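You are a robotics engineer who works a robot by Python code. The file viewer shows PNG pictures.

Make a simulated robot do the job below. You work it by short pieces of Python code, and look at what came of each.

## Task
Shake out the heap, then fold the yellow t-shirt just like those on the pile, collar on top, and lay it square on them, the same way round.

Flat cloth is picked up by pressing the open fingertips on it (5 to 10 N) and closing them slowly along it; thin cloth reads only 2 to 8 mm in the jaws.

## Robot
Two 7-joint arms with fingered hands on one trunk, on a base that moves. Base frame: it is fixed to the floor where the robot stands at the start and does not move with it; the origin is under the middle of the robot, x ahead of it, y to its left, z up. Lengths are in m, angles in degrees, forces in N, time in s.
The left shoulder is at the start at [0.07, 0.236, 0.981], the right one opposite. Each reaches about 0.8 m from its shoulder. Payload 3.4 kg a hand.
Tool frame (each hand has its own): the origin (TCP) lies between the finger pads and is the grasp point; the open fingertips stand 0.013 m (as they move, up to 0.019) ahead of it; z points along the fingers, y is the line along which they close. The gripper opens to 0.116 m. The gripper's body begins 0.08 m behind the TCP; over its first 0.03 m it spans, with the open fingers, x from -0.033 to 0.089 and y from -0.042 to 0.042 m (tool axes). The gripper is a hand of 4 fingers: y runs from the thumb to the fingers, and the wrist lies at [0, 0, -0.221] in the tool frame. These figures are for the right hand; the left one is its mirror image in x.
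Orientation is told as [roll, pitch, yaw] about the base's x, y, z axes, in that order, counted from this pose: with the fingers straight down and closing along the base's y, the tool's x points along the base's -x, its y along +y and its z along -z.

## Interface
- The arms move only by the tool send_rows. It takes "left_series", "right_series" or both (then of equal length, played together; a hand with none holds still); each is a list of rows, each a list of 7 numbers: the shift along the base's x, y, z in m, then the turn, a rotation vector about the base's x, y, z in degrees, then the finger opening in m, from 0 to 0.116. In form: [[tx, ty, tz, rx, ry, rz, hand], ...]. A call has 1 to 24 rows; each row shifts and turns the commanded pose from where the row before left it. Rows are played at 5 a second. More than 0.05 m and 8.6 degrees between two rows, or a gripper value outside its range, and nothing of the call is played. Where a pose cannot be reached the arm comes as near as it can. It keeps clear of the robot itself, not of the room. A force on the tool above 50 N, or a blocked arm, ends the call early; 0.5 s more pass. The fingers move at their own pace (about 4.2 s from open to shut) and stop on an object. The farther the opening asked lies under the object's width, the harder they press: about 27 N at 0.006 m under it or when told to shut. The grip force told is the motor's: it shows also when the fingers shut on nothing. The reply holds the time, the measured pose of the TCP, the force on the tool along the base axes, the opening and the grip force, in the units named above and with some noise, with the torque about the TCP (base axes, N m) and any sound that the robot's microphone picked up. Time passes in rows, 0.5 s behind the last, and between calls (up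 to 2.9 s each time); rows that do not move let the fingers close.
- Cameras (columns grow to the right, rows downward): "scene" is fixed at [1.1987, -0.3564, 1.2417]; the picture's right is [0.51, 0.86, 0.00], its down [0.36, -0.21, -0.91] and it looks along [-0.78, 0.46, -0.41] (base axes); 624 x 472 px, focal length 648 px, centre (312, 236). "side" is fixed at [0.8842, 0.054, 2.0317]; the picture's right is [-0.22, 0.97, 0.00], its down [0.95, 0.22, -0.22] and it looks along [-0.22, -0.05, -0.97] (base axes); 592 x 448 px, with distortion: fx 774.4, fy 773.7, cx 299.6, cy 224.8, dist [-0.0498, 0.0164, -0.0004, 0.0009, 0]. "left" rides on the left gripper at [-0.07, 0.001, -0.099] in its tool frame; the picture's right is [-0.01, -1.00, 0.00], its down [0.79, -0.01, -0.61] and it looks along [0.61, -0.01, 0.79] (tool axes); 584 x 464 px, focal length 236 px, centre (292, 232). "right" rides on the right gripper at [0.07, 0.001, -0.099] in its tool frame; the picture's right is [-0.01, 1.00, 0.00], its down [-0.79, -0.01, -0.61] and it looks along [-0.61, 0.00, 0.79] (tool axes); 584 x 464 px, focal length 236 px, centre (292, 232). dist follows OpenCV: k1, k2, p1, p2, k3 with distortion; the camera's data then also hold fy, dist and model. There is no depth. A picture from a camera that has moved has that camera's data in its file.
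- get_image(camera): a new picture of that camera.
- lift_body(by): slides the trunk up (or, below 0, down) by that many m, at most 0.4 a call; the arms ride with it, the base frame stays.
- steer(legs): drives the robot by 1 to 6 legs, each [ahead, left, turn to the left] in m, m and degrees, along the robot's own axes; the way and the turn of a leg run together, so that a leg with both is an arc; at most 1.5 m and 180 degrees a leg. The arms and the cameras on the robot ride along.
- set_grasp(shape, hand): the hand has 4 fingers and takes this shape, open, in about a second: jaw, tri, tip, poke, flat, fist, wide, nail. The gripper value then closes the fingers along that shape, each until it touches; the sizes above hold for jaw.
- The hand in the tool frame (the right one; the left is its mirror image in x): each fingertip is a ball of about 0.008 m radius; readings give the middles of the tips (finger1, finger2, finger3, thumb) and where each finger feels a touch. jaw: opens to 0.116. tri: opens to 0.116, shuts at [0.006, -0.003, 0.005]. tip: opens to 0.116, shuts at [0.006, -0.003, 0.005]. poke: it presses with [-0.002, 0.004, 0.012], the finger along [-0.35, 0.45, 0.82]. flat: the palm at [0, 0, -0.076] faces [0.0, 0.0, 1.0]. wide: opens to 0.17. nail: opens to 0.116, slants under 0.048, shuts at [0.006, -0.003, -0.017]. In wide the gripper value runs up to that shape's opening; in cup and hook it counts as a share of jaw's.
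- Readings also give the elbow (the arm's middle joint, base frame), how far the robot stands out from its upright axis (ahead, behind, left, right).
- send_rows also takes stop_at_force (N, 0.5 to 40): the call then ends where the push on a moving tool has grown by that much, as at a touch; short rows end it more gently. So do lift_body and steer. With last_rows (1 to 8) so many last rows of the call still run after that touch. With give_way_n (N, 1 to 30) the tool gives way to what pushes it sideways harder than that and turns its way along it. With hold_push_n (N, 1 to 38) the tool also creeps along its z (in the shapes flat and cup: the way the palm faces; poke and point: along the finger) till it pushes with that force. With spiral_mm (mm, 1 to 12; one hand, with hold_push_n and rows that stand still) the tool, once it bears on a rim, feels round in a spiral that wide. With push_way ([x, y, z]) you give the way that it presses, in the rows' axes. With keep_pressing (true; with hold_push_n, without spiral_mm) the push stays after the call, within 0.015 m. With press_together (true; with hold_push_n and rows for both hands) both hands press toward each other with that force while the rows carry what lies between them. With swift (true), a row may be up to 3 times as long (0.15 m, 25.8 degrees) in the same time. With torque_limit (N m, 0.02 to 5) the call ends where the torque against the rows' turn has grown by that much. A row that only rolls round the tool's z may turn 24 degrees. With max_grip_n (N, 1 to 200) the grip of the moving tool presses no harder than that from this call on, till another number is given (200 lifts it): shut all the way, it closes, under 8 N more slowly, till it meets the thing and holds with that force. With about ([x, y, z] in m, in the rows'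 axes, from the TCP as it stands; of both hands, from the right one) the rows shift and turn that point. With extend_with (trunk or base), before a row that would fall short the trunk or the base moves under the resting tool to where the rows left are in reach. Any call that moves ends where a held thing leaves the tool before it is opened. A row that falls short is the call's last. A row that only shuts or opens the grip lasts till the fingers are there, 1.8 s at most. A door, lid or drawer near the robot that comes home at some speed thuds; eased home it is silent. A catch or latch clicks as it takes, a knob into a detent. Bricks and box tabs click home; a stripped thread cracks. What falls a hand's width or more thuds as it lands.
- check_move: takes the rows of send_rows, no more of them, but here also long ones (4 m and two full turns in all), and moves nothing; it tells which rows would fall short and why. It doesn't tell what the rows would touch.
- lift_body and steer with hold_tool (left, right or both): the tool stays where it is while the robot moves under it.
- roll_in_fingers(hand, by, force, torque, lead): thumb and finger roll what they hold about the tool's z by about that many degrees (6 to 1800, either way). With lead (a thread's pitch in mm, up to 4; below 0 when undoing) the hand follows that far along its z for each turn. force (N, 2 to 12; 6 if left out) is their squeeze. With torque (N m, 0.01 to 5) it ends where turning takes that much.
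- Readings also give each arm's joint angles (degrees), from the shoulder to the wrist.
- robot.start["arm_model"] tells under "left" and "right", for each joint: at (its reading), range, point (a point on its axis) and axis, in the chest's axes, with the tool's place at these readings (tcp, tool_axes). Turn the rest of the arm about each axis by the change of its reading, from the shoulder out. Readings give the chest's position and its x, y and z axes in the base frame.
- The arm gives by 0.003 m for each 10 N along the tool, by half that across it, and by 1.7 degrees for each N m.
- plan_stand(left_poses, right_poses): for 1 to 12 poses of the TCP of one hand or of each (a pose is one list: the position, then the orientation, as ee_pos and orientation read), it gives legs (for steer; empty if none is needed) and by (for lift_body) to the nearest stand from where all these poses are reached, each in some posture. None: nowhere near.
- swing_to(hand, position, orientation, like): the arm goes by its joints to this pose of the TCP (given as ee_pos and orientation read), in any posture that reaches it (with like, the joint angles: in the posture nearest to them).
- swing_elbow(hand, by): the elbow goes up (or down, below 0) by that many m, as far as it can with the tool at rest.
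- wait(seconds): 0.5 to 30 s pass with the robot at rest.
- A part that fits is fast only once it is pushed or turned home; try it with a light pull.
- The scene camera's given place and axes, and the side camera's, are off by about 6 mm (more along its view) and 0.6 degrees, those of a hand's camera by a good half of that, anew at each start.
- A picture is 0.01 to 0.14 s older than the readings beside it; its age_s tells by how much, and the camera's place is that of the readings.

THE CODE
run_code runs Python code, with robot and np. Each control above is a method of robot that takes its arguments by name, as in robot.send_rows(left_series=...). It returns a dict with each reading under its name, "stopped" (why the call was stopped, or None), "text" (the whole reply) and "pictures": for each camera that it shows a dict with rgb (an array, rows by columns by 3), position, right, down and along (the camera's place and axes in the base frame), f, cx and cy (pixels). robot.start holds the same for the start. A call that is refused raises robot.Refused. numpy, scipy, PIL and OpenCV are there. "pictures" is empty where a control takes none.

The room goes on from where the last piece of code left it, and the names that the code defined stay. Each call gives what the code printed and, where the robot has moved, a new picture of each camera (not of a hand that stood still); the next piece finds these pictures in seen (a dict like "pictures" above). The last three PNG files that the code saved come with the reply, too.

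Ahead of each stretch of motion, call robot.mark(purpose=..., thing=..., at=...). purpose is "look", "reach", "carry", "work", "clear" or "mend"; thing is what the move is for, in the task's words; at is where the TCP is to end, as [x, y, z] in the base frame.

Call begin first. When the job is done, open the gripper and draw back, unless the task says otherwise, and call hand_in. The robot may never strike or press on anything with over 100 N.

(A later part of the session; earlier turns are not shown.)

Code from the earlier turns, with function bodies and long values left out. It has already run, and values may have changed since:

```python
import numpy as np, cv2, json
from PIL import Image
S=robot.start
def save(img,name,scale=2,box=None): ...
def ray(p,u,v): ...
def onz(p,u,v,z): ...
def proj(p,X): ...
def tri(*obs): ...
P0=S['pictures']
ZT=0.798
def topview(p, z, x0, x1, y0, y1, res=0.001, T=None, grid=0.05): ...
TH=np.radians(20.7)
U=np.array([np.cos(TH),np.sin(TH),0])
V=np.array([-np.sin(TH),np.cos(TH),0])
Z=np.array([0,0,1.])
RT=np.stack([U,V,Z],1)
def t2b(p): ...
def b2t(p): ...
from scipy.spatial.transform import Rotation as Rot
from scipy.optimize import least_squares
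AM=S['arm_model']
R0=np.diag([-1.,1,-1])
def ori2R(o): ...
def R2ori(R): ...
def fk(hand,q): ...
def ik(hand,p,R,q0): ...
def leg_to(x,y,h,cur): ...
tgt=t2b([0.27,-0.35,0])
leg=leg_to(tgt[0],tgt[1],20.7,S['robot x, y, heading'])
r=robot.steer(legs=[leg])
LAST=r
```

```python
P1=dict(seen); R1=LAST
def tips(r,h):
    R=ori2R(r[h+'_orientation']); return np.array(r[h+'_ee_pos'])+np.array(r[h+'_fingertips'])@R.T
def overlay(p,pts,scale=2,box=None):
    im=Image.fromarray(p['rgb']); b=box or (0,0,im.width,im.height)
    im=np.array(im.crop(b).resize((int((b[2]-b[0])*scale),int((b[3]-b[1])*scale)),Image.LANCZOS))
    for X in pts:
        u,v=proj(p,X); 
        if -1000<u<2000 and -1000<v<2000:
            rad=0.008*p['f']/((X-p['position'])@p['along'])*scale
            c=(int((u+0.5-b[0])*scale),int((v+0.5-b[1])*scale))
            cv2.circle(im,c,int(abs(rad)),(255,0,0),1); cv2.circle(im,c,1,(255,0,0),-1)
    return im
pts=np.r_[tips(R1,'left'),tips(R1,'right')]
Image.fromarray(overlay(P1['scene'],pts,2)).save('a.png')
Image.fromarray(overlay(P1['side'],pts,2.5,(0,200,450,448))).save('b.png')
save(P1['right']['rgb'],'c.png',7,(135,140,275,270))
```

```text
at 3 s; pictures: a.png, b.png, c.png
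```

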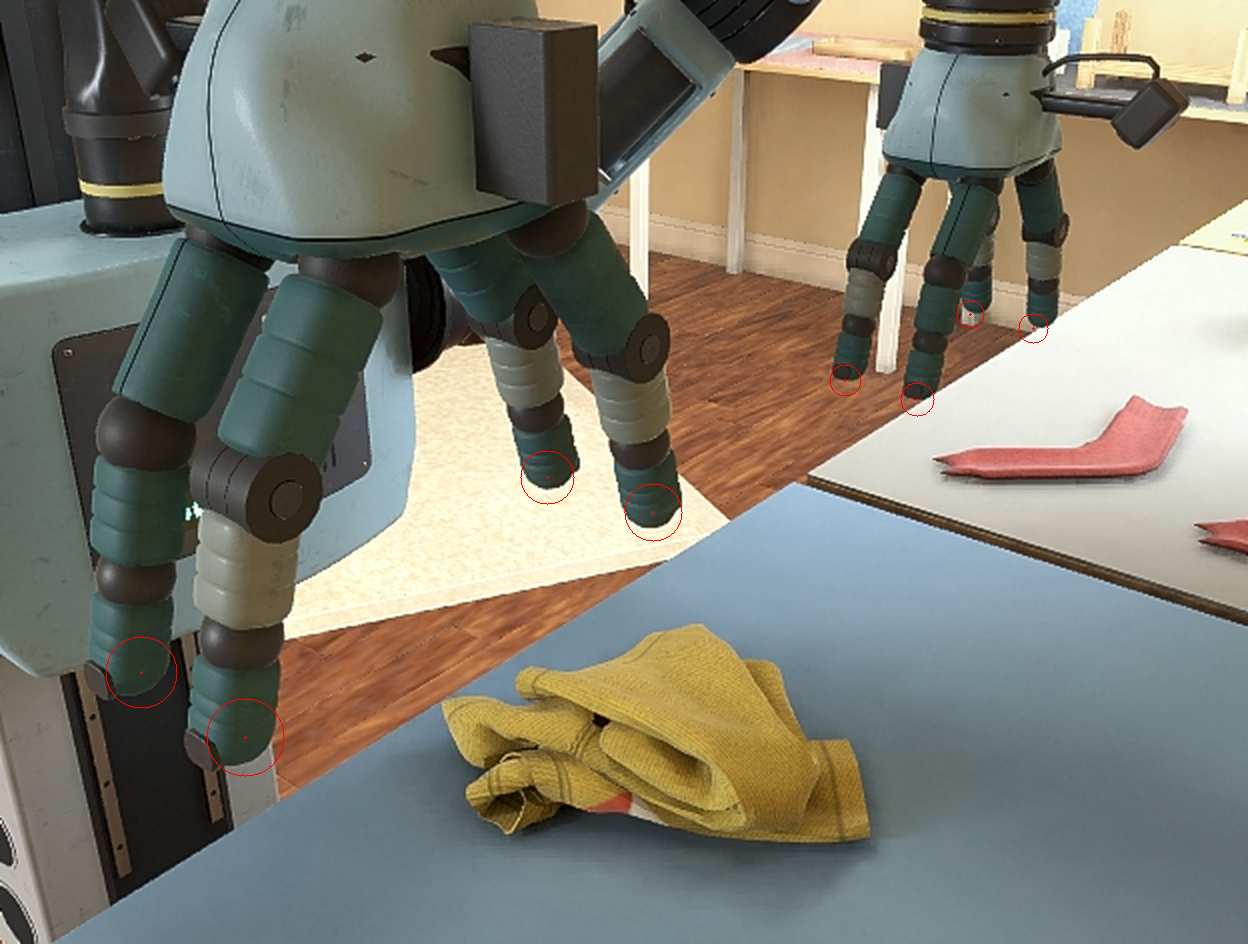

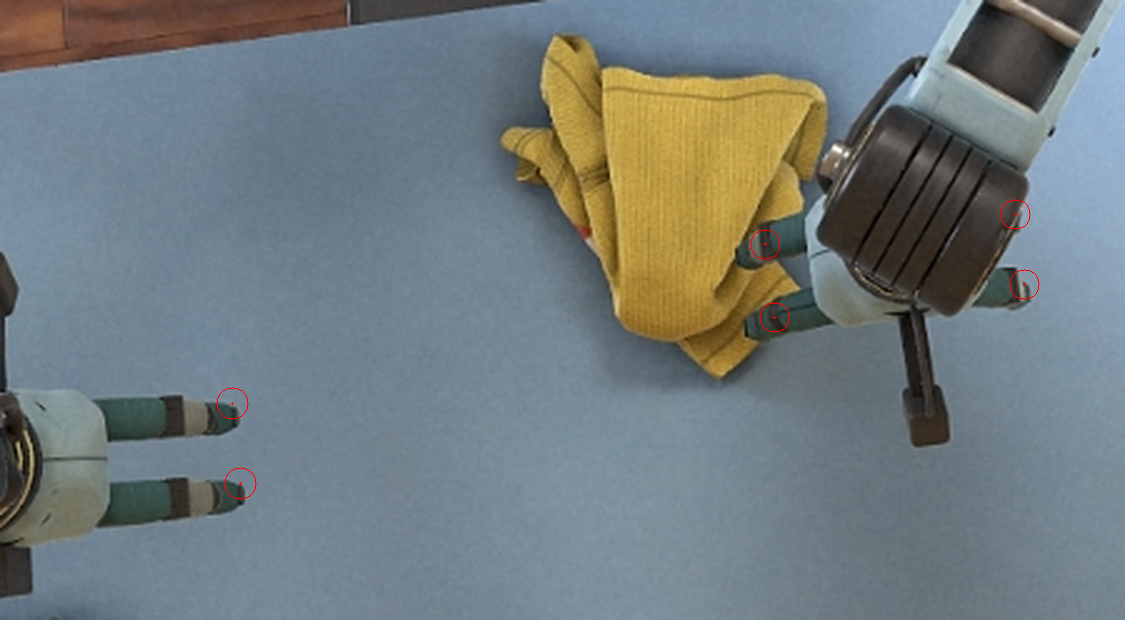

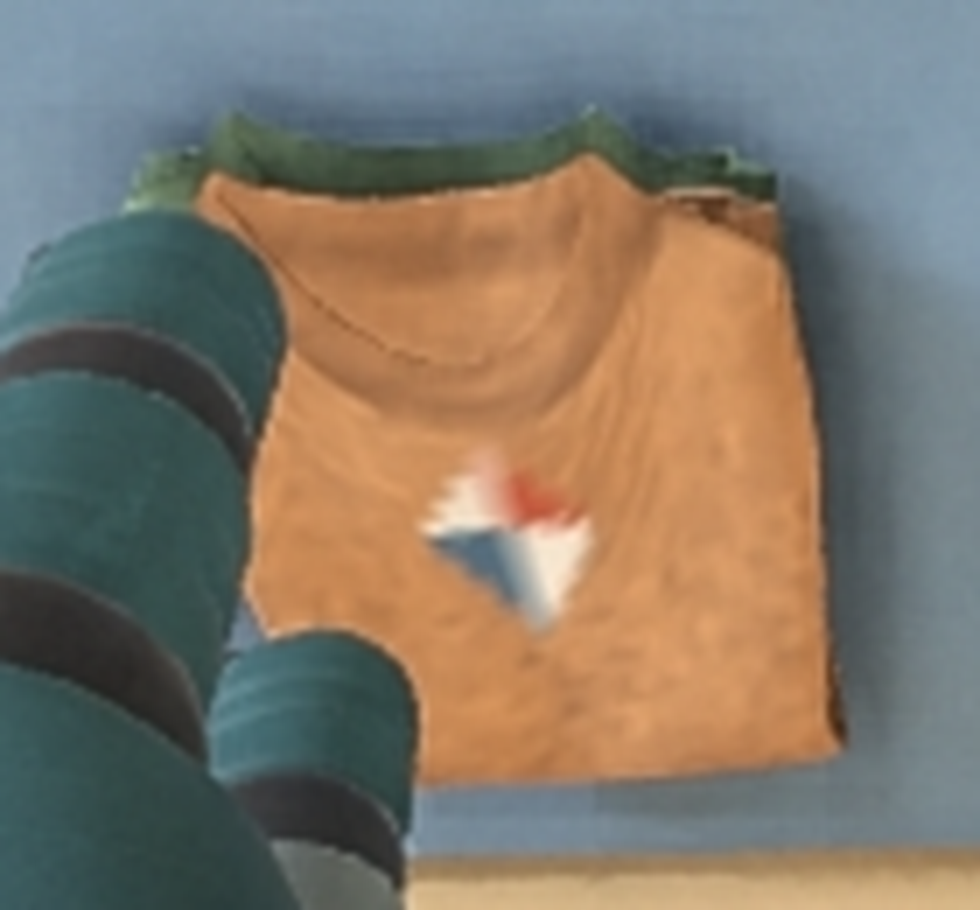

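```python
save(P1['left']['rgb'],'a.png',6,(275,85,435,255))
Image.fromarray(overlay(P1['left'],tips(R1,'left'),2)).save('b.png')
Image.fromarray(overlay(P1['right'],tips(R1,'right'),2)).save('c.png')
```

```text
at 3 s; pictures: a.png, b.png, c.png
```

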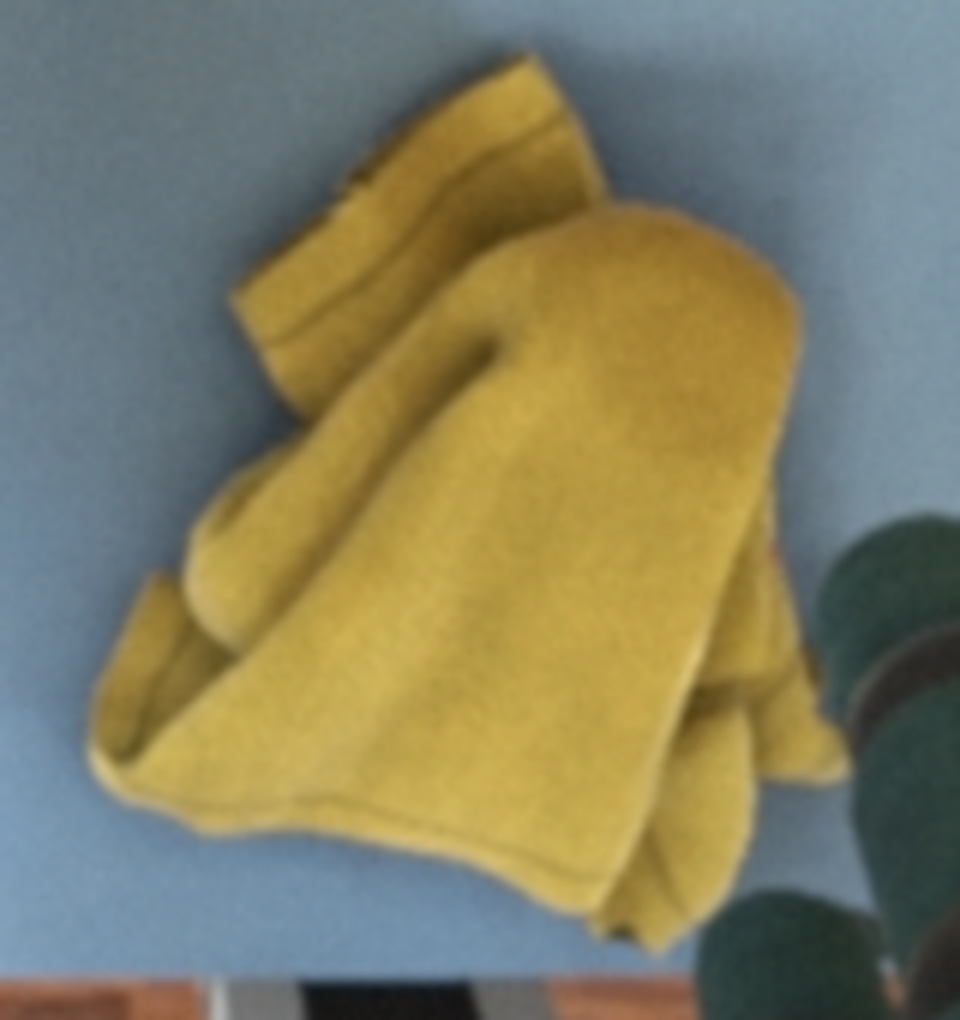

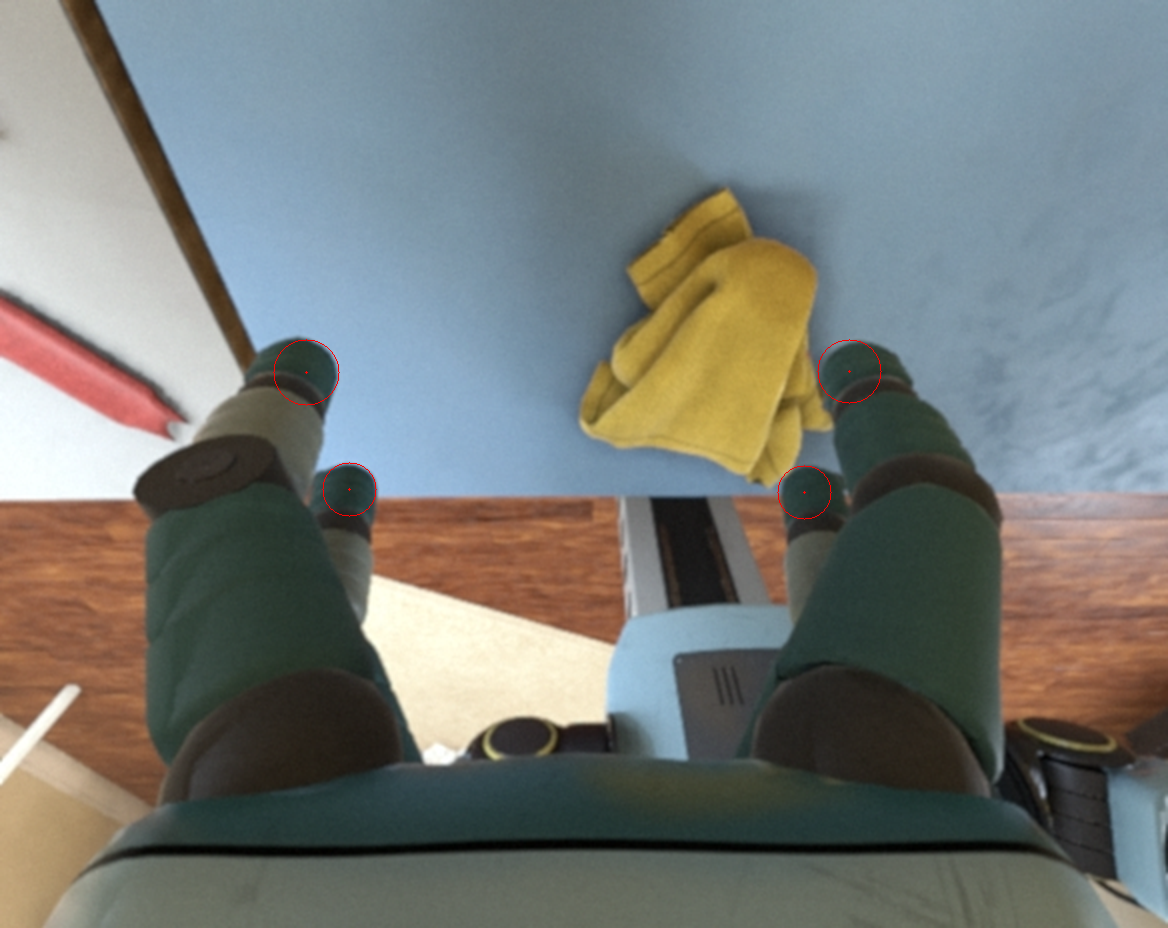

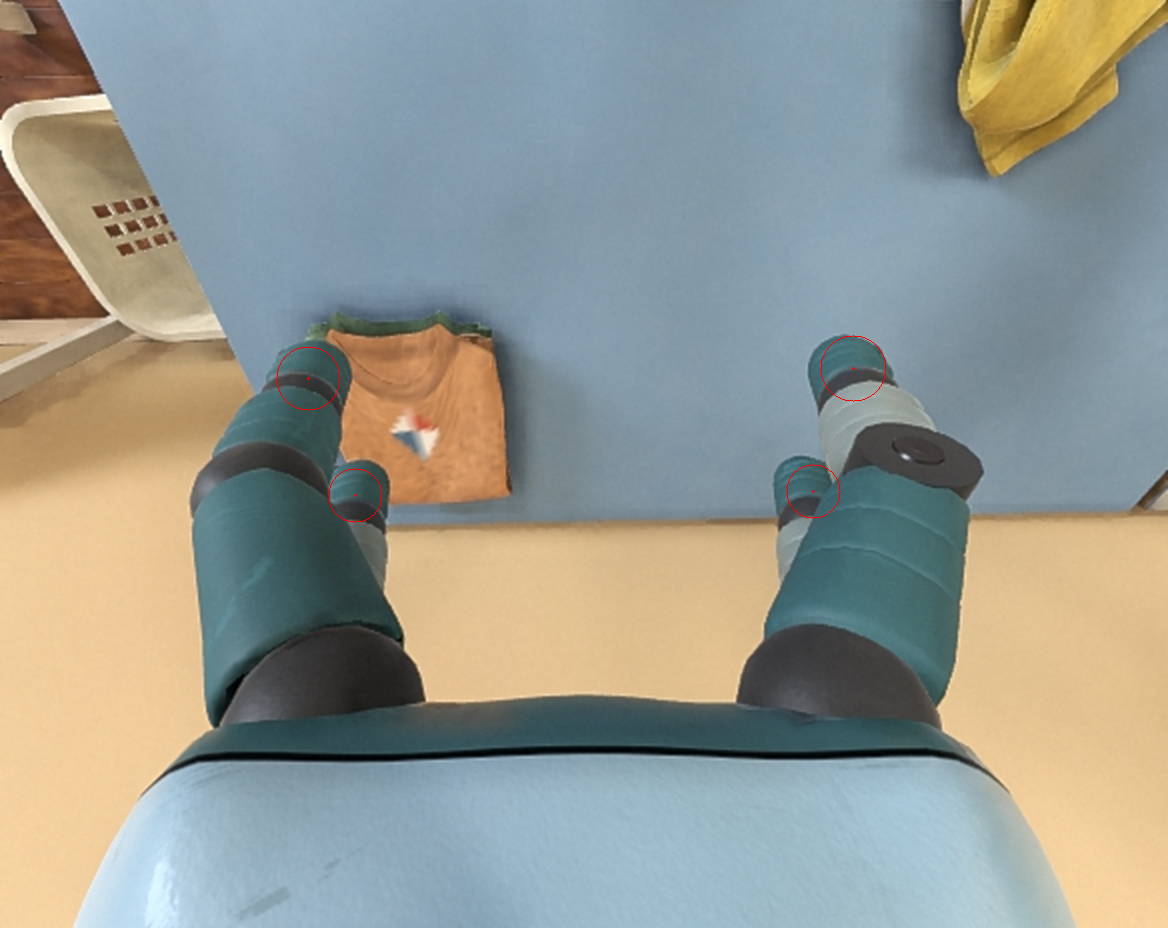

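```python
CORR={k:np.zeros(6) for k in ['scene','side','left','right']}
def fix(p,name,c=None):
    c=CORR[name] if c is None else c
    M=np.stack([p['right'],p['down'],p['along']],1); 
    uu,_,vv=np.linalg.svd(M); M=uu@vv
    q=dict(p); q['position']=np.array(p['position'])+M@c[:3]
    M2=M@Rot.from_rotvec(c[3:]).as_matrix()
    q['right'],q['down'],q['along']=M2[:,0],M2[:,1],M2[:,2]
    return q
sd=lambda x,y:('side',P0['side'],170+x/5,190+y/5)
sc=lambda x,y:('scene',P0['scene'],200+x/4,290+y/4)
r0=lambda x,y:('right',P0['right'],150+x/3,100+y/3)
l1=lambda x,y:('left',P1['left'],275+x/6,85+y/6)
r1=lambda x,y:('right',P1['right'],x/2,y/2)
r0p=lambda x,y:('right',P0['right'],200+x/10,295+y/10)
r1p=lambda x,y:('right',P1['right'],135+x/7,140+y/7)
FE={'slA':[sd(590,808),sc(940,512),l1(530,54),r1(995,176)],
'slB':[sd(755,632),sc(897,320),l1(230,298),r1(1116,97)],
'hemR':[sd(358,188),sc(238,195),r0(625,238),l1(595,910)],
'tab':[('side',P0['side'],471,167.8),('scene',P0['scene'],398,241),('left',P0['left'],244,144)],
'tab2':[('side',P0['side'],482,165.5),('scene',P0['scene'],404,237.5),('left',P0['left'],232,149)],
'sl2':[sd(262,120),sc(84,245),r0(563,197),l1(660,950)],
'col':[sd(152,330),sc(135,425),r0(520,305),l1(850,770)],
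'hemL':[sd(772,410),l1(155,573)],
'sock1':[('side',P0['side'],541,198),('scene',P0['scene'],467,229.5),('left',P0['left'],149,122),('left',P1['left'],86,219)],
'p_farL':[r0p(832,495),r1p(845,748)],
'p_colL':[r0p(465,215),r1p(588,155)],
'p_colR':[r0p(172,283),r1p(212,175)],
'p_logoB':[r0p(545,475),r1p(545,632)],
'p_logoR':[r0p(408,445),r1p(420,530)],
'p_logoL':[r0p(552,418),r1p(598,522)],
'p_gcolL':[r0p(410,160),r1p(592,108)],
'p_shL':[r0p(640,255),r1p(782,255)],
}
tl=tips(R1,'left');tr=tips(R1,'right')
KN=[]
def addknown(name,p,allpts,pred,obs,scale,b=(0,0),w=1.0):
    uv=np.array([ (proj(p,X)+0.5-np.array(b))*scale for X in allpts])
    i=np.argmin(np.linalg.norm(uv-np.array(pred),axis=1))
    KN.append((name,p,allpts[i],obs[0]/scale+b[0],obs[1]/scale+b[1],w))
for pr,ob in [((142,672),(137,663)),((245,737),(240,728)),((547,477),(546,461)),((653,512),(651,498))]: addknown('scene',P1['scene'],pts,pr,ob,2,w=0.4)
for pr,ob in [((845,380),(850,364)),((917,399),(921,383)),((970,313),(976,299)),((1033,328),(1041,313))]: addknown('scene',P1['scene'],pts,pr,ob,2,w=0.8)
for pr,ob in [((232,403),(225,417)),((240,483),(230,494)),((765,244),(752,254)),((774,317),(761,327)),((1024,284),(1015,289))]: addknown('side',P1['side'],pts,pr,ob,2.5,(0,200),w=0.8)
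def BA():
    names=list(CORR); fn=list(FE)
    X0=np.array([tri(*[(fix(p,n),u,v) for n,p,u,v in FE[k]])[0] for k in fn])
    def f(x):
        c={n:x[6*i:6*i+6] for i,n in enumerate(names)}; X=x[24:].reshape(-1,3); res=[]
        for k,Xk in zip(fn,X):
            for n,p,u,v in FE[k]: res+=list((proj(fix(p,n,c[n]),Xk)-[u,v])/1.0)
        for n,p,Xk,u,v,w in KN: res+=list((proj(fix(p,n,c[n]),Xk)-[u,v])*w)
        for n in names:
            s=1 if n in('scene','side') else 0.55
            res+=list(c[n][:3]/(np.array([0.004,0.004,0.008])*s))+list(c[n][3:]/np.radians(0.4*s))
        return np.array(res)
    s=least_squares(f,np.r_[np.concatenate([CORR[n] for n in names]),X0.ravel()],loss='soft_l1',x_scale=0.01)
    for i,n in enumerate(names): CORR[n]=s.x[6*i:6*i+6]; print(n,(CORR[n][:3]*1000).round(1),np.degrees(CORR[n][3:]).round(2))
    X=s.x[24:].reshape(-1,3)
    for k,Xk in zip(fn,X): print(k,b2t(Xk).round(4),[float(np.linalg.norm(proj(fix(p,n),Xk)-[u,v]).round(1)) for n,p,u,v in FE[k]])
    print([ (proj(fix(p,n),Xk)-[u,v]).round(1).tolist() for n,p,Xk,u,v,w in KN])
BA()
```

```text
scene [ 1.6 -0.5  3.3] [-0.68 -0.31 -0.03]
side [ 0.7 -1.4 -2.6] [0.22 0.32 0.4 ]
left [-0.8  0.3  0.5] [-0.03  0.09 -0.  ]
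right [ 1.1  2.2 -6.3] [-0.05  0.17  0.01]
slA [ 0.7599 -0.2624  0.785 ] [0.3, 1.0, 0.5, 1.8]
slB [ 0.7128 -0.2023  0.7873] [0.7, 0.4, 1.3, 1.4]
hemR [ 0.5556 -0.3093  0.8199] [0.0, 1.1, 1.6, 0.3]
tab [0.4965 0.0874 0.7784] [0.5, 0.1, 0.5]
tab2 [0.4955 0.1076 0.7771] [0.2, 0.2, 0.2]
sl2 [ 0.5244 -0.3386  0.8047] [0.4, 0.6, 0.6, 1.4]
col [ 0.5871 -0.3813  0.7988] [0.9, 0.5, 0.2, 0.9]
hemL [ 0.6397 -0.1858  0.7814] [0.0, 0.0]
sock1 [0.5677 0.1945 0.7821] [0.5, 0.5, 0.2, 0.7]
p_farL [ 1.0398 -0.6514  0.8133] [0.1, 0.0]
p_colL [ 0.8521 -0.6894  0.8162] [1.4, 0.5]
p_colR [ 0.855  -0.7812  0.8153] [0.2, 0.1]
p_logoB [ 0.9936 -0.7327  0.8137] [0.3, 0.2]
p_logoR [ 0.954  -0.7572  0.8191] [0.3, 0.2]
p_logoL [ 0.9509 -0.7068  0.8217] [0.1, 0.0]
p_gcolL [ 0.8449 -0.692   0.8028] [2.9, 0.6]
p_shL [ 0.8742 -0.645   0.8254] [1.4, 0.5]
[[-0.5, -1.5], [0.0, -1.2], [0.5, 1.0], [1.7, 0.4], [-0.2, 0.5], [0.9, 0.5], [0.2, -0.6], [-0.4, -0.4], [-1.1, -0.5], [0.2, 0.7], [0.4, -0.6], [0.7, -0.6], [-1.1, 0.8]]
at 3 s; pictures: none, as the robot has not moved
```

```python
ZT=0.778
def topview(p,z,x0,x1,y0,y1,res=0.001,grid=0.05,marks=()):
    xs=np.arange(x1,x0,-res); ys=np.arange(y1,y0,-res)
    X,Y=np.meshgrid(xs,ys,indexing='ij')
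    Pw=t2b(np.stack([X,Y,np.full_like(X,z)],-1))
    uv=(proj(p,Pw)-0.5).astype(np.float32)
    im=np.ascontiguousarray(cv2.remap(p['rgb'],uv[...,0],uv[...,1],cv2.INTER_CUBIC))
    if grid:
        ov=im.copy()
        for x in np.arange(np.ceil(x0/grid)*grid,x1,grid):
            r=int(round((x1-x)/res)); cv2.line(ov,(0,r),(im.shape[1],r),(255,255,255),1)
            for I in(im,ov): cv2.putText(I,'%.2f'%x,(2,r-2),0,0.45,(0,0,0),1)
        for y in np.arange(np.ceil(y0/grid)*grid,y1,grid):
            c=int(round((y1-y)/res)); cv2.line(ov,(c,0),(c,im.shape[0]),(255,255,255),1)
            for I in(im,ov): cv2.putText(I,'%.2f'%y,(c+2,12),0,0.45,(0,0,0),1)
        im=cv2.addWeighted(im,0.7,ov,0.3,0)
    for m in marks: cv2.circle(im,(int((y1-m[1])/res),int((x1-m[0])/res)),4,(255,0,0),-1)
    return im
def cam(P,n): return fix(P[n],n)
a=topview(cam(P1,'right'),0.816,0.8,1.1,-0.88,-0.6,0.0004)
b=topview(cam(P0,'right'),0.816,0.8,1.1,-0.88,-0.6,0.0004)
Image.fromarray(np.hstack([a,b])).save('a.png')
Image.fromarray(topview(cam(P0,'side'),0.80,0.47,0.8,-0.45,-0.1,0.0004)).save('b.png')
for u,v in [(471,167.8),(300,189),(0,229),(520,448)]: print('side',b2t(onz(cam(P0,'side'),u,v,ZT)).round(3))
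for u,v in [(30,0),(125,195),(200,264),(560,257)]: print('r',b2t(onz(cam(P1,'right'),u,v,ZT)).round(3))
for u,v in [(175,201),(440,101),(583,48)]: print('r0',b2t(onz(cam(P0,'right'),u,v,ZT)).round(3))
for u,v in [(0,250),(300,248),(580,246)]: print('l',b2t(onz(cam(P1,'left'),u,v,ZT)).round(3))
print('hem pts')
print(b2t(tri(*[(fix(p,n),u,v) for n,p,u,v in [sd(795,235),l1(100,775),r0(863,180),sc(600,88)]])[0]))
print(b2t(tri(*[(fix(p,n),u,v) for n,p,u,v in [sd(795,235),l1(100,775),r0(863,180)]])[0]))
print(b2t(tri(*[(fix(p,n),u,v) for n,p,u,v in [sd(700,200),l1(210,835),r0(808,180)]])[0]))
```

```text
side [0.497 0.088 0.778]
side [ 0.493 -0.205  0.778]
side [ 0.491 -0.713  0.778]
side [0.961 0.077 0.778]
r [ 0.65  -0.899  0.778]
r [ 0.929 -0.904  0.778]
r [ 1.123 -0.804  0.778]
r [1.118 0.074 0.778]
r0 [ 0.489 -0.664  0.778]
r0 [ 0.491 -0.161  0.778]
r0 [0.493 0.026 0.778]
l [0.491 0.411 0.778]
l [ 0.493 -0.187  0.778]
l [ 0.496 -0.74   0.778]
hem pts
[ 0.58386374 -0.1705104   0.79569941]
[ 0.58350661 -0.17066258  0.79135693]
[ 0.56835122 -0.201851    0.79833978]
at 3 s; pictures: a.png, b.png
```

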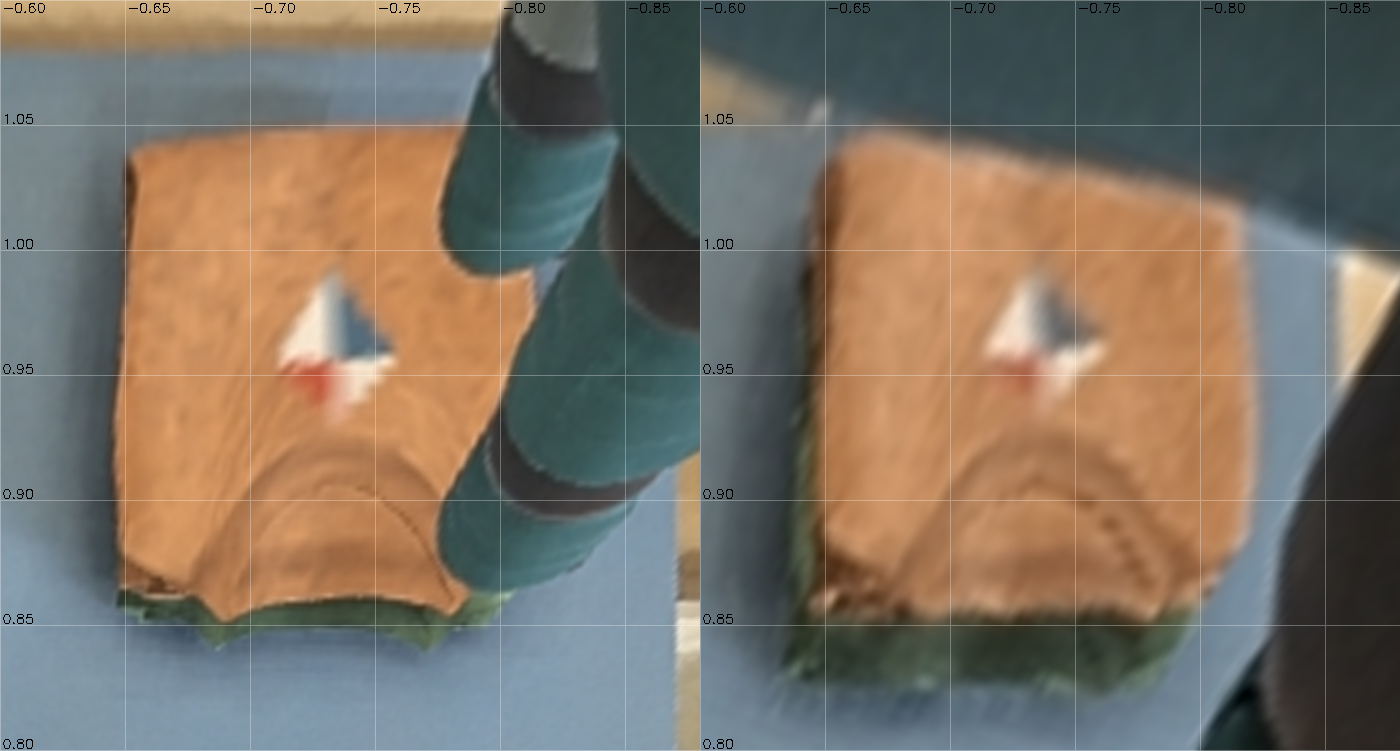

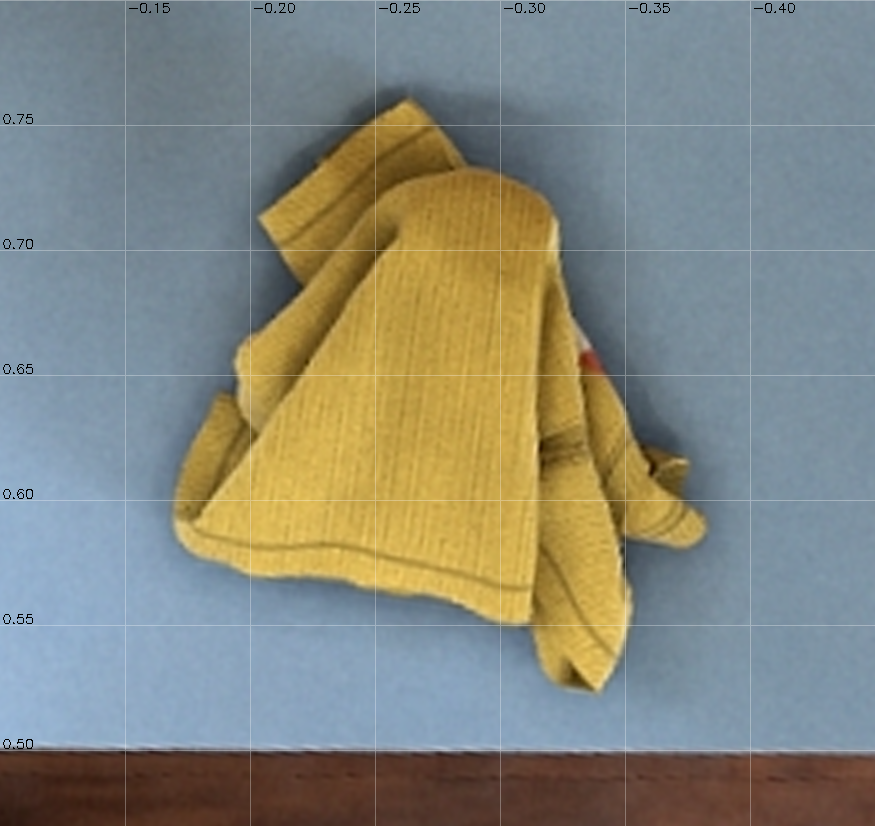

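```python
def avgimg(name,n=6):
    L=[robot.get_image(camera=name) for i in range(n)]
    p=dict(L[-1]['pictures'][name]); p['rgb']=np.mean([l['pictures'][name]['rgb'] for l in L],0).round().astype(np.uint8); return p
g=robot.get_image(camera='scene'); print(g.keys(), g.get('text'))
A={n:avgimg(n) for n in ['scene','side','left']}
def sharp(img,box,scale,amt=1.2,sig=1.0,gamma=1.0):
    im=img[box[1]:box[3],box[0]:box[2]].astype(np.float32)
    im=im+amt*(im-cv2.GaussianBlur(im,(0,0),sig))
    im=cv2.resize(im,None,fx=scale,fy=scale,interpolation=cv2.INTER_CUBIC)
    return (255*(np.clip(im,0,255)/255)**gamma).astype(np.uint8)
Image.fromarray(sharp(A['scene']['rgb'],(212,300,445,430),6,0.3,gamma=0.8)).save('a.png')
Image.fromarray(sharp(P0['right']['rgb'],(315,148,450,255),9,0.4)).save('b.png')
Image.fromarray(sharp(A['left']['rgb'],(280,85,425,250),6,2.0,1.3)).save('c.png')
```

```text
dict_keys(['stopped', 'text', 'taken', 'pictures']) taken
at 3 s; pictures: a.png, b.png, c.png
```

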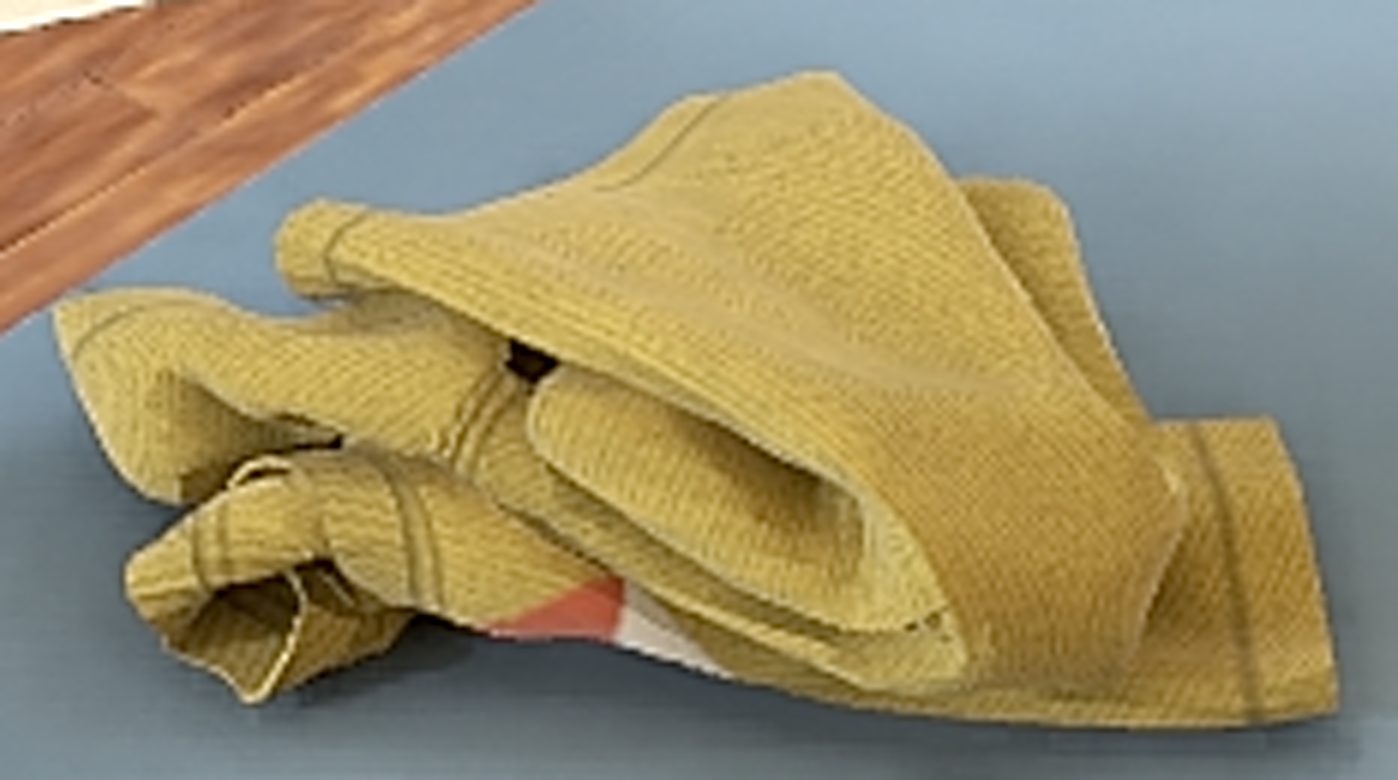

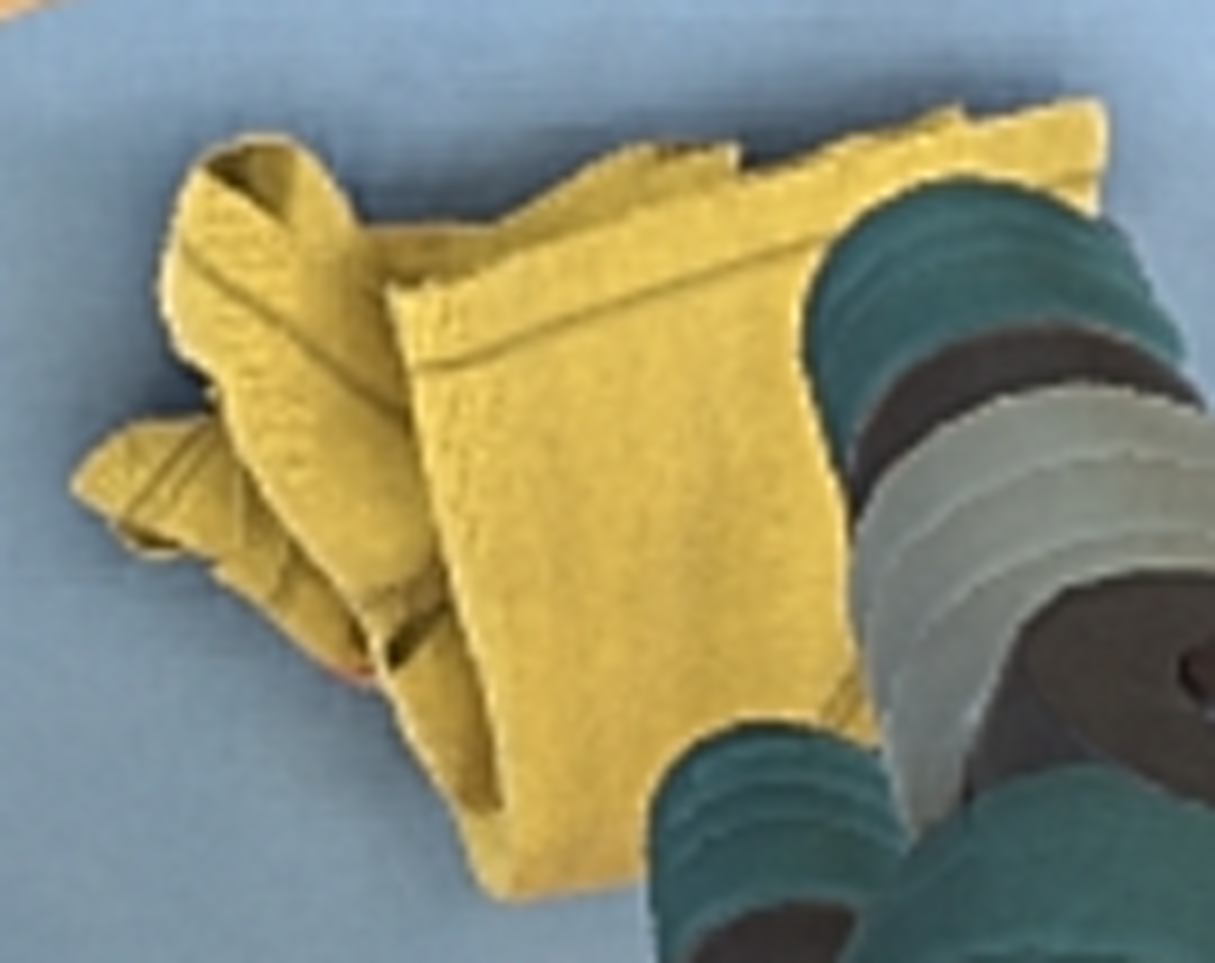

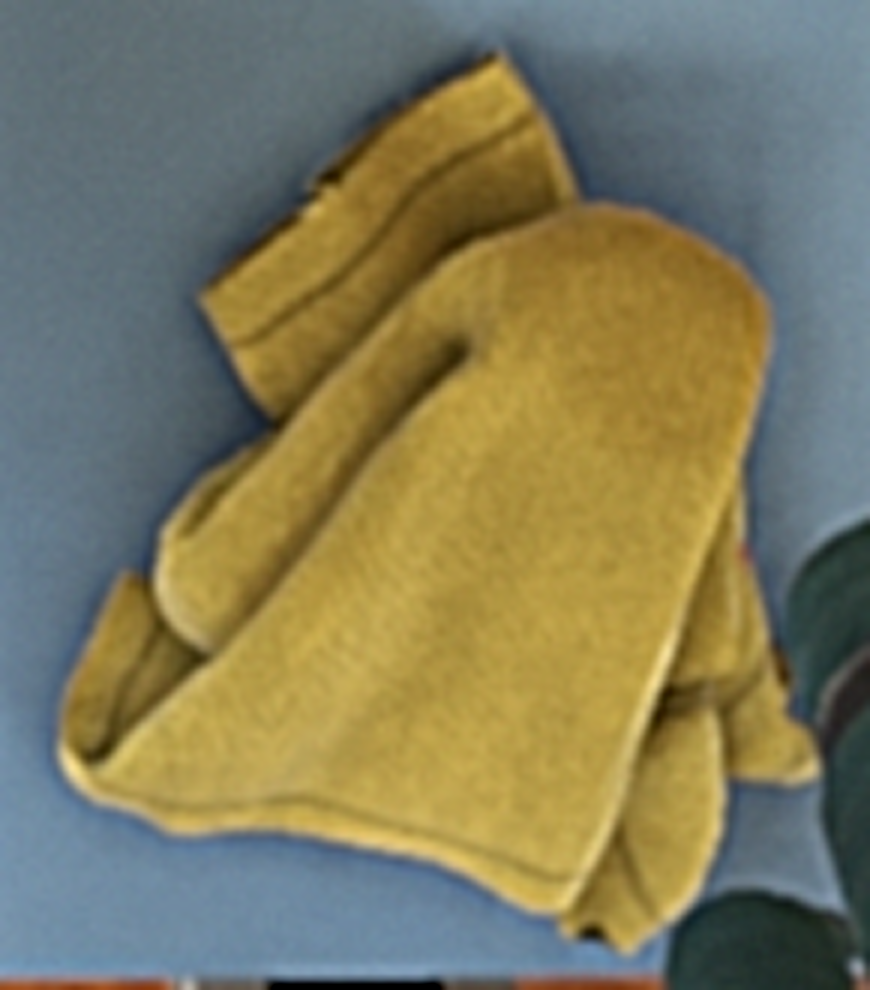

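```python
from scipy.spatial.transform import Slerp
from scipy.interpolate import PchipInterpolator, CubicSpline
def Rt(yaw,tilt=0,tdir=0):
    """tool orientation in table axes: fingers down with yaw, then leaned by tilt so that the fingers point toward heading tdir"""
    d=np.array([np.cos(np.radians(tdir)),np.sin(np.radians(tdir)),0]); ax=np.cross([0,0,-1.],d)
    return Rot.from_rotvec(ax*np.radians(tilt)).as_matrix()@Rot.from_euler('z',yaw,degrees=True).as_matrix()@R0
def pose(h,r=None):
    r=r or LAST; return b2t(r[h+'_ee_pos']), RT.T@ori2R(r[h+'_orientation'])
GAP={'left':0.116,'right':0.116}
def sample(h,wps,n,ease=True,knots=None):
    p0,Rr0=pose(h); Ps=[p0]+[np.array(w[0],float) for w in wps]; Rs=[Rr0]; Gs=[GAP[h]]
    for w in wps:
        Rs.append(w[1] if len(w)>1 and w[1] is not None else Rs[-1]); Gs.append(w[2] if len(w)>2 and w[2] is not None else Gs[-1])
    d=[max(np.linalg.norm(Ps[i+1]-Ps[i])/0.05,np.degrees(Rot.from_matrix(Rs[i+1]@Rs[i].T).magnitude())/8.6,1e-3) for i in range(len(wps))]
    k=np.r_[0,np.cumsum(d)]/sum(d) if knots is None else np.r_[0,knots]
    if n is None: return sum(d)
    t=np.arange(n+1)/n
    if ease: t=0.5*t+0.5*(0.5-0.5*np.cos(np.pi*t))
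    t=np.clip(t,0,1)
    P=PchipInterpolator(k,np.array(Ps))(t); RR=Slerp(k,Rot.from_matrix(np.array(Rs)))(t); G=np.interp(t,k,Gs)
    return P,RR,G
def torows(P,RR,G):
    rows=[]
    for i in range(1,len(P)):
        rv=(RR[i]*RR[i-1].inv()).as_rotvec(degrees=True)
        rows.append([float(a) for a in np.r_[t2b(P[i]-P[i-1]),t2b(rv),np.clip(G[i],0,0.116)]])
    return rows
def plan(left=None,right=None,n=None,ease=True,knots=None,hold=0):
    W={h:w for h,w in (('left',left),('right',right)) if w}
    if n is None: n=max(2,int(np.ceil(max(sample(h,w,None) for h,w in W.items())*1.35)))
    while True:
        out={h+'_series':torows(*sample(h,w,n,ease,knots)) for h,w in W.items()}
        if all(np.linalg.norm(r[:3])<0.0495 and np.linalg.norm(r[3:6])<8.5 for s in out.values() for r in s): break
        n+=1
    for s in out.values(): s+= [[0,0,0,0,0,0,s[-1][6]] for i in range(hold)]
    return out
def brief(r):
    print('t',r['t'],'stopped',r['stopped'])
    for h in('left','right'):
        p,R=pose(h,r); print(h,p.round(4),'z',R[:,2].round(2),'y',R[:,1].round(2),'F',b2t(r[h+'_contact_force']).round(1),'gap',r[h+'_finger_gap'],'grip',r[h+'_grip_force'],'q',np.round(r[h+'_joint angles']).astype(int).tolist())
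    known=('t:','left_','right_','trunk','robot x','stands','chest')
    for l in r['text'].split('\n'):
        if not l.startswith(known) or 'touch' in l: print('  |',l)
def run(pl,quiet=False,**kw):
    global LAST
    n=len(next(iter(pl.values())))
    for i in range(0,n,24):
        part={k:v[i:i+24] for k,v in pl.items()}
        LAST=robot.send_rows(**part,**kw)
        for k,v in part.items(): GAP[k[:-7]]=v[-1][6]
        if LAST['stopped']: break
    if not quiet: brief(LAST)
    return LAST
def check(pl):
    print(len(next(iter(pl.values()))),'rows:',robot.check_move(**{k:v[:24] for k,v in pl.items()})['text'])
def mark(purpose,thing,at): robot.mark(purpose=purpose,thing=thing,at=[round(float(a),4) for a in t2b(at)])
mark('reach','hem of the yellow t-shirt',[0.49,-0.31,0.89])
LAST=robot.lift_body(by=0.22,hold_tool='both'); brief(LAST); print(LAST['chest position'])
pl=plan(right=[([0.60,-0.40,0.98],Rt(55,15,0),0.08),([0.495,-0.31,0.89],Rt(90,40,0),0.06)])
check(pl)
```

```text
t 6.8 stopped None
left [ 0.733  -0.1708  1.0299] z [-0.  0. -1.] y [0.02 1.   0.  ] F [-1.2  0.   0.4] gap 0.1159 grip 0.0 q [133, 37, -135, 103, -59, 70, -43]
right [ 0.7819 -0.5693  1.0896] z [-0. -0. -1.] y [ 0.01  1.   -0.  ] F [-0.3 -0.2  0. ] gap 0.1159 grip 0.1 q [129, 35, -127, 84, -57, 82, 127]
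[0.3703, -0.2355, 1.2004]
16 rows: right hand would fall short: row 13, 14, 15, 16 (row 13: the arm would meet the robot's body; short by 0.018 m and 5.0 degrees; the last pose is in reach with the trunk moved by 0.1 m; with extend_with the robot looks for a place from which the rows are in reach)
right fingertips at the last pose, as now bent (base frame): [[0.534, -0.15, 0.845], [0.521, -0.115, 0.845], [0.615, -0.079, 0.93], [0.629, -0.115, 0.93]]
at 7 s; pictures: scene, side
```

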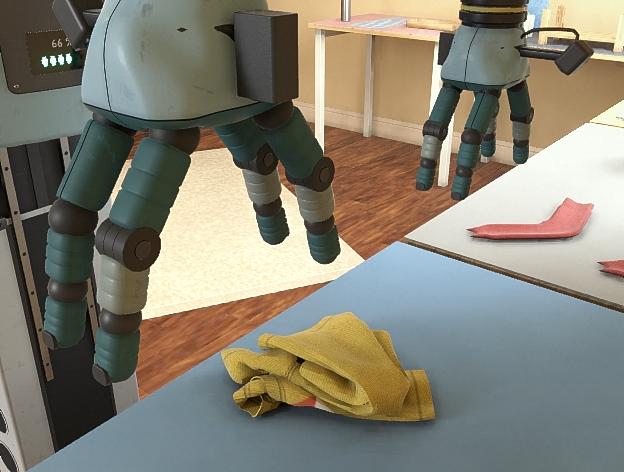

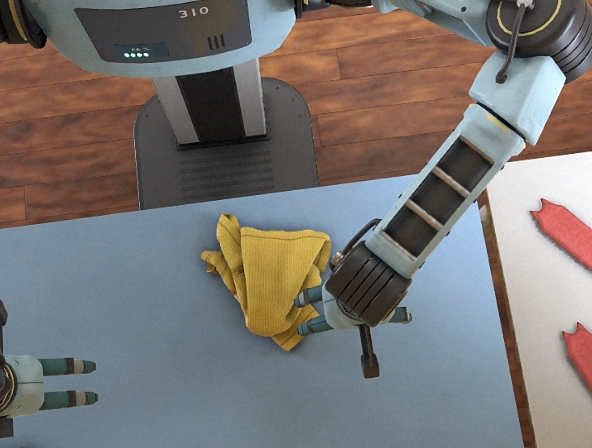

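```python
for p,R in [([0.50,-0.32,0.89],Rt(90,25,0)),([0.50,-0.33,0.88],Rt(110,35,25)),([0.51,-0.32,0.88],Rt(135,40,45)),([0.53,-0.31,0.87],Rt(90,30,0)),([0.52,-0.31,0.88],Rt(45,20,0)),([0.56,-0.29,0.81],Rt(90,40,0)),([0.56,-0.29,0.81],Rt(110,45,20))]:
    print(p); check(plan(right=[([0.62,-0.42,0.98],Rt(55,10,0),0.08),(p,R,0.06)]))
```

```text
[0.5, -0.32, 0.89]
15 rows: right hand would fall short: row 14, 15 (row 14: the arm would meet the robot's body; short by 0.006 m and 1.0 degrees; the last pose is in reach with the trunk moved by 0.1 m; with extend_with the robot looks for a place from which the rows are in reach)
right fingertips at the last pose, as now bent (base frame): [[0.533, -0.161, 0.859], [0.519, -0.126, 0.859], [0.631, -0.083, 0.915], [0.645, -0.119, 0.915]]
[0.5, -0.33, 0.88]
19 rows: right hand would fall short: row 16, 17, 18, 19 (row 16: the arm would meet the robot's body; short by 0.012 m and 4.0 degrees; the last pose is in reach with the trunk moved by 0.1 m; with extend_with the robot looks for a place from which the rows are in reach)
right fingertips at the last pose, as now bent (base frame): [[0.556, -0.179, 0.838], [0.531, -0.151, 0.84], [0.614, -0.082, 0.916], [0.64, -0.11, 0.914]]
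[0.51, -0.32, 0.88]
22 rows: right hand would fall short: row 18, 19, 20, 21, 22 (row 18: the arm would meet the robot's body; short by 0.01 m and 6.0 degrees; the last pose is in reach with the trunk moved by 0.05 m; with extend_with the robot looks for a place from which the rows are in reach)
right fingertips at the last pose, as now bent (base frame): [[0.587, -0.171, 0.835], [0.553, -0.155, 0.835], [0.594, -0.063, 0.92], [0.629, -0.079, 0.92]]
[0.53, -0.31, 0.87]
16 rows: right hand would fall short: row 16 (row 16: the arm would meet the robot's body; short by 0.012 m and 3.0 degrees; the last pose is in reach with the trunk moved by 0.05 m; with extend_with the robot looks for a place from which the rows are in reach)
right fingertips at the last pose, as now bent (base frame): [[0.56, -0.14, 0.834], [0.547, -0.105, 0.834], [0.654, -0.065, 0.9], [0.667, -0.1, 0.9]]
[0.52, -0.31, 0.88]
14 rows: every row is in reach
right fingertips at the last pose, as now bent (base frame): [[0.532, -0.095, 0.856], [0.546, -0.061, 0.865], [0.661, -0.117, 0.897], [0.647, -0.152, 0.888]]
[0.56, -0.29, 0.81]
17 rows: every row is in reach
right fingertips at the last pose, as now bent (base frame): [[0.588, -0.109, 0.765], [0.575, -0.073, 0.765], [0.669, -0.037, 0.85], [0.683, -0.073, 0.85]]
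[0.56, -0.29, 0.81]
19 rows: every row is in reach
right fingertips at the last pose, as now bent (base frame): [[0.605, -0.117, 0.761], [0.58, -0.088, 0.761], [0.651, -0.027, 0.854], [0.676, -0.056, 0.854]]
at 7 s; pictures: scene, side
```

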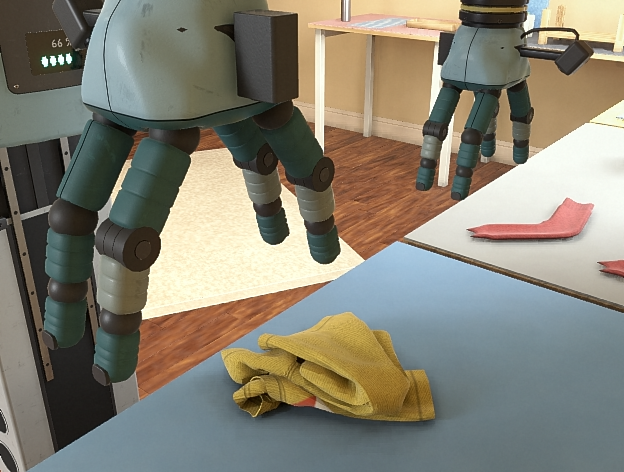

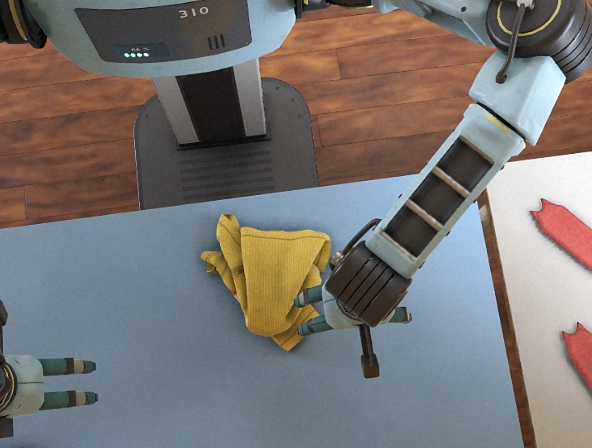

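```python
pl=plan(right=[([0.61,-0.40,0.96],Rt(55,10,0),0.08),([0.525,-0.315,0.855],Rt(90,28,0),0.05)])
t=robot.check_move(**pl)['text']; print(t)
if 'every row' in t:
    mark('reach','hem of the yellow t-shirt',[0.525,-0.315,0.855]); run(pl)
```

```text
right hand would fall short: row 16 (row 16: the arm would meet the robot's body; short by 0.009 m and 2.0 degrees; the last pose is in reach with the trunk moved by 0.05 m; with extend_with the robot looks for a place from which the rows are in reach)
right fingertips at the last pose, as now bent (base frame): [[0.556, -0.148, 0.821], [0.543, -0.112, 0.821], [0.652, -0.071, 0.883], [0.665, -0.106, 0.883]]
at 7 s; pictures: scene, side
```

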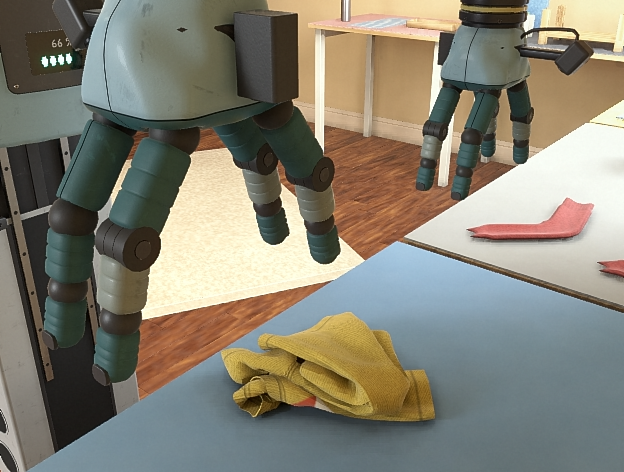

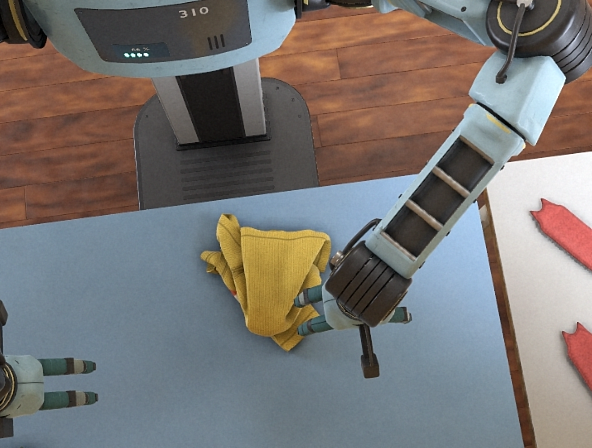

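```python
mark('reach','hem of the yellow t-shirt',[0.51,-0.315,0.865])
LAST=robot.lift_body(by=0.10,hold_tool='both'); print(LAST['stopped'],LAST['chest position'])
pl=plan(right=[([0.60,-0.40,0.96],Rt(55,15,0),0.08),([0.51,-0.315,0.865],Rt(90,40,0),0.05)])
t=robot.check_move(**pl)['text']; print(t)
if 'every row' in t: run(pl)
```

```text
None [0.3708, -0.2353, 1.3019]
every row is in reach
right fingertips at the last pose, as now bent (base frame): [[0.55, -0.149, 0.82], [0.536, -0.114, 0.82], [0.631, -0.078, 0.905], [0.644, -0.114, 0.905]]
t 13.4 stopped None
left [ 0.7332 -0.1699  1.0304] z [-0.  0. -1.] y [0.02 1.   0.  ] F [-1.5 -0.5  0. ] gap 0.1159 grip 0.0 q [122, 34, -140, 103, -67, 57, -39]
right [ 0.5093 -0.3151  0.8667] z [ 0.64  0.   -0.77] y [-0.77  0.   -0.64] F [-0.6  0.4  2.3] gap 0.0492 grip 0.0 q [67, -14, -135, 109, -152, 98, 145]
  | right joints allow a turn about the tool's z of: [40.0, -30.0]
at 13 s; pictures: scene, right, side
```

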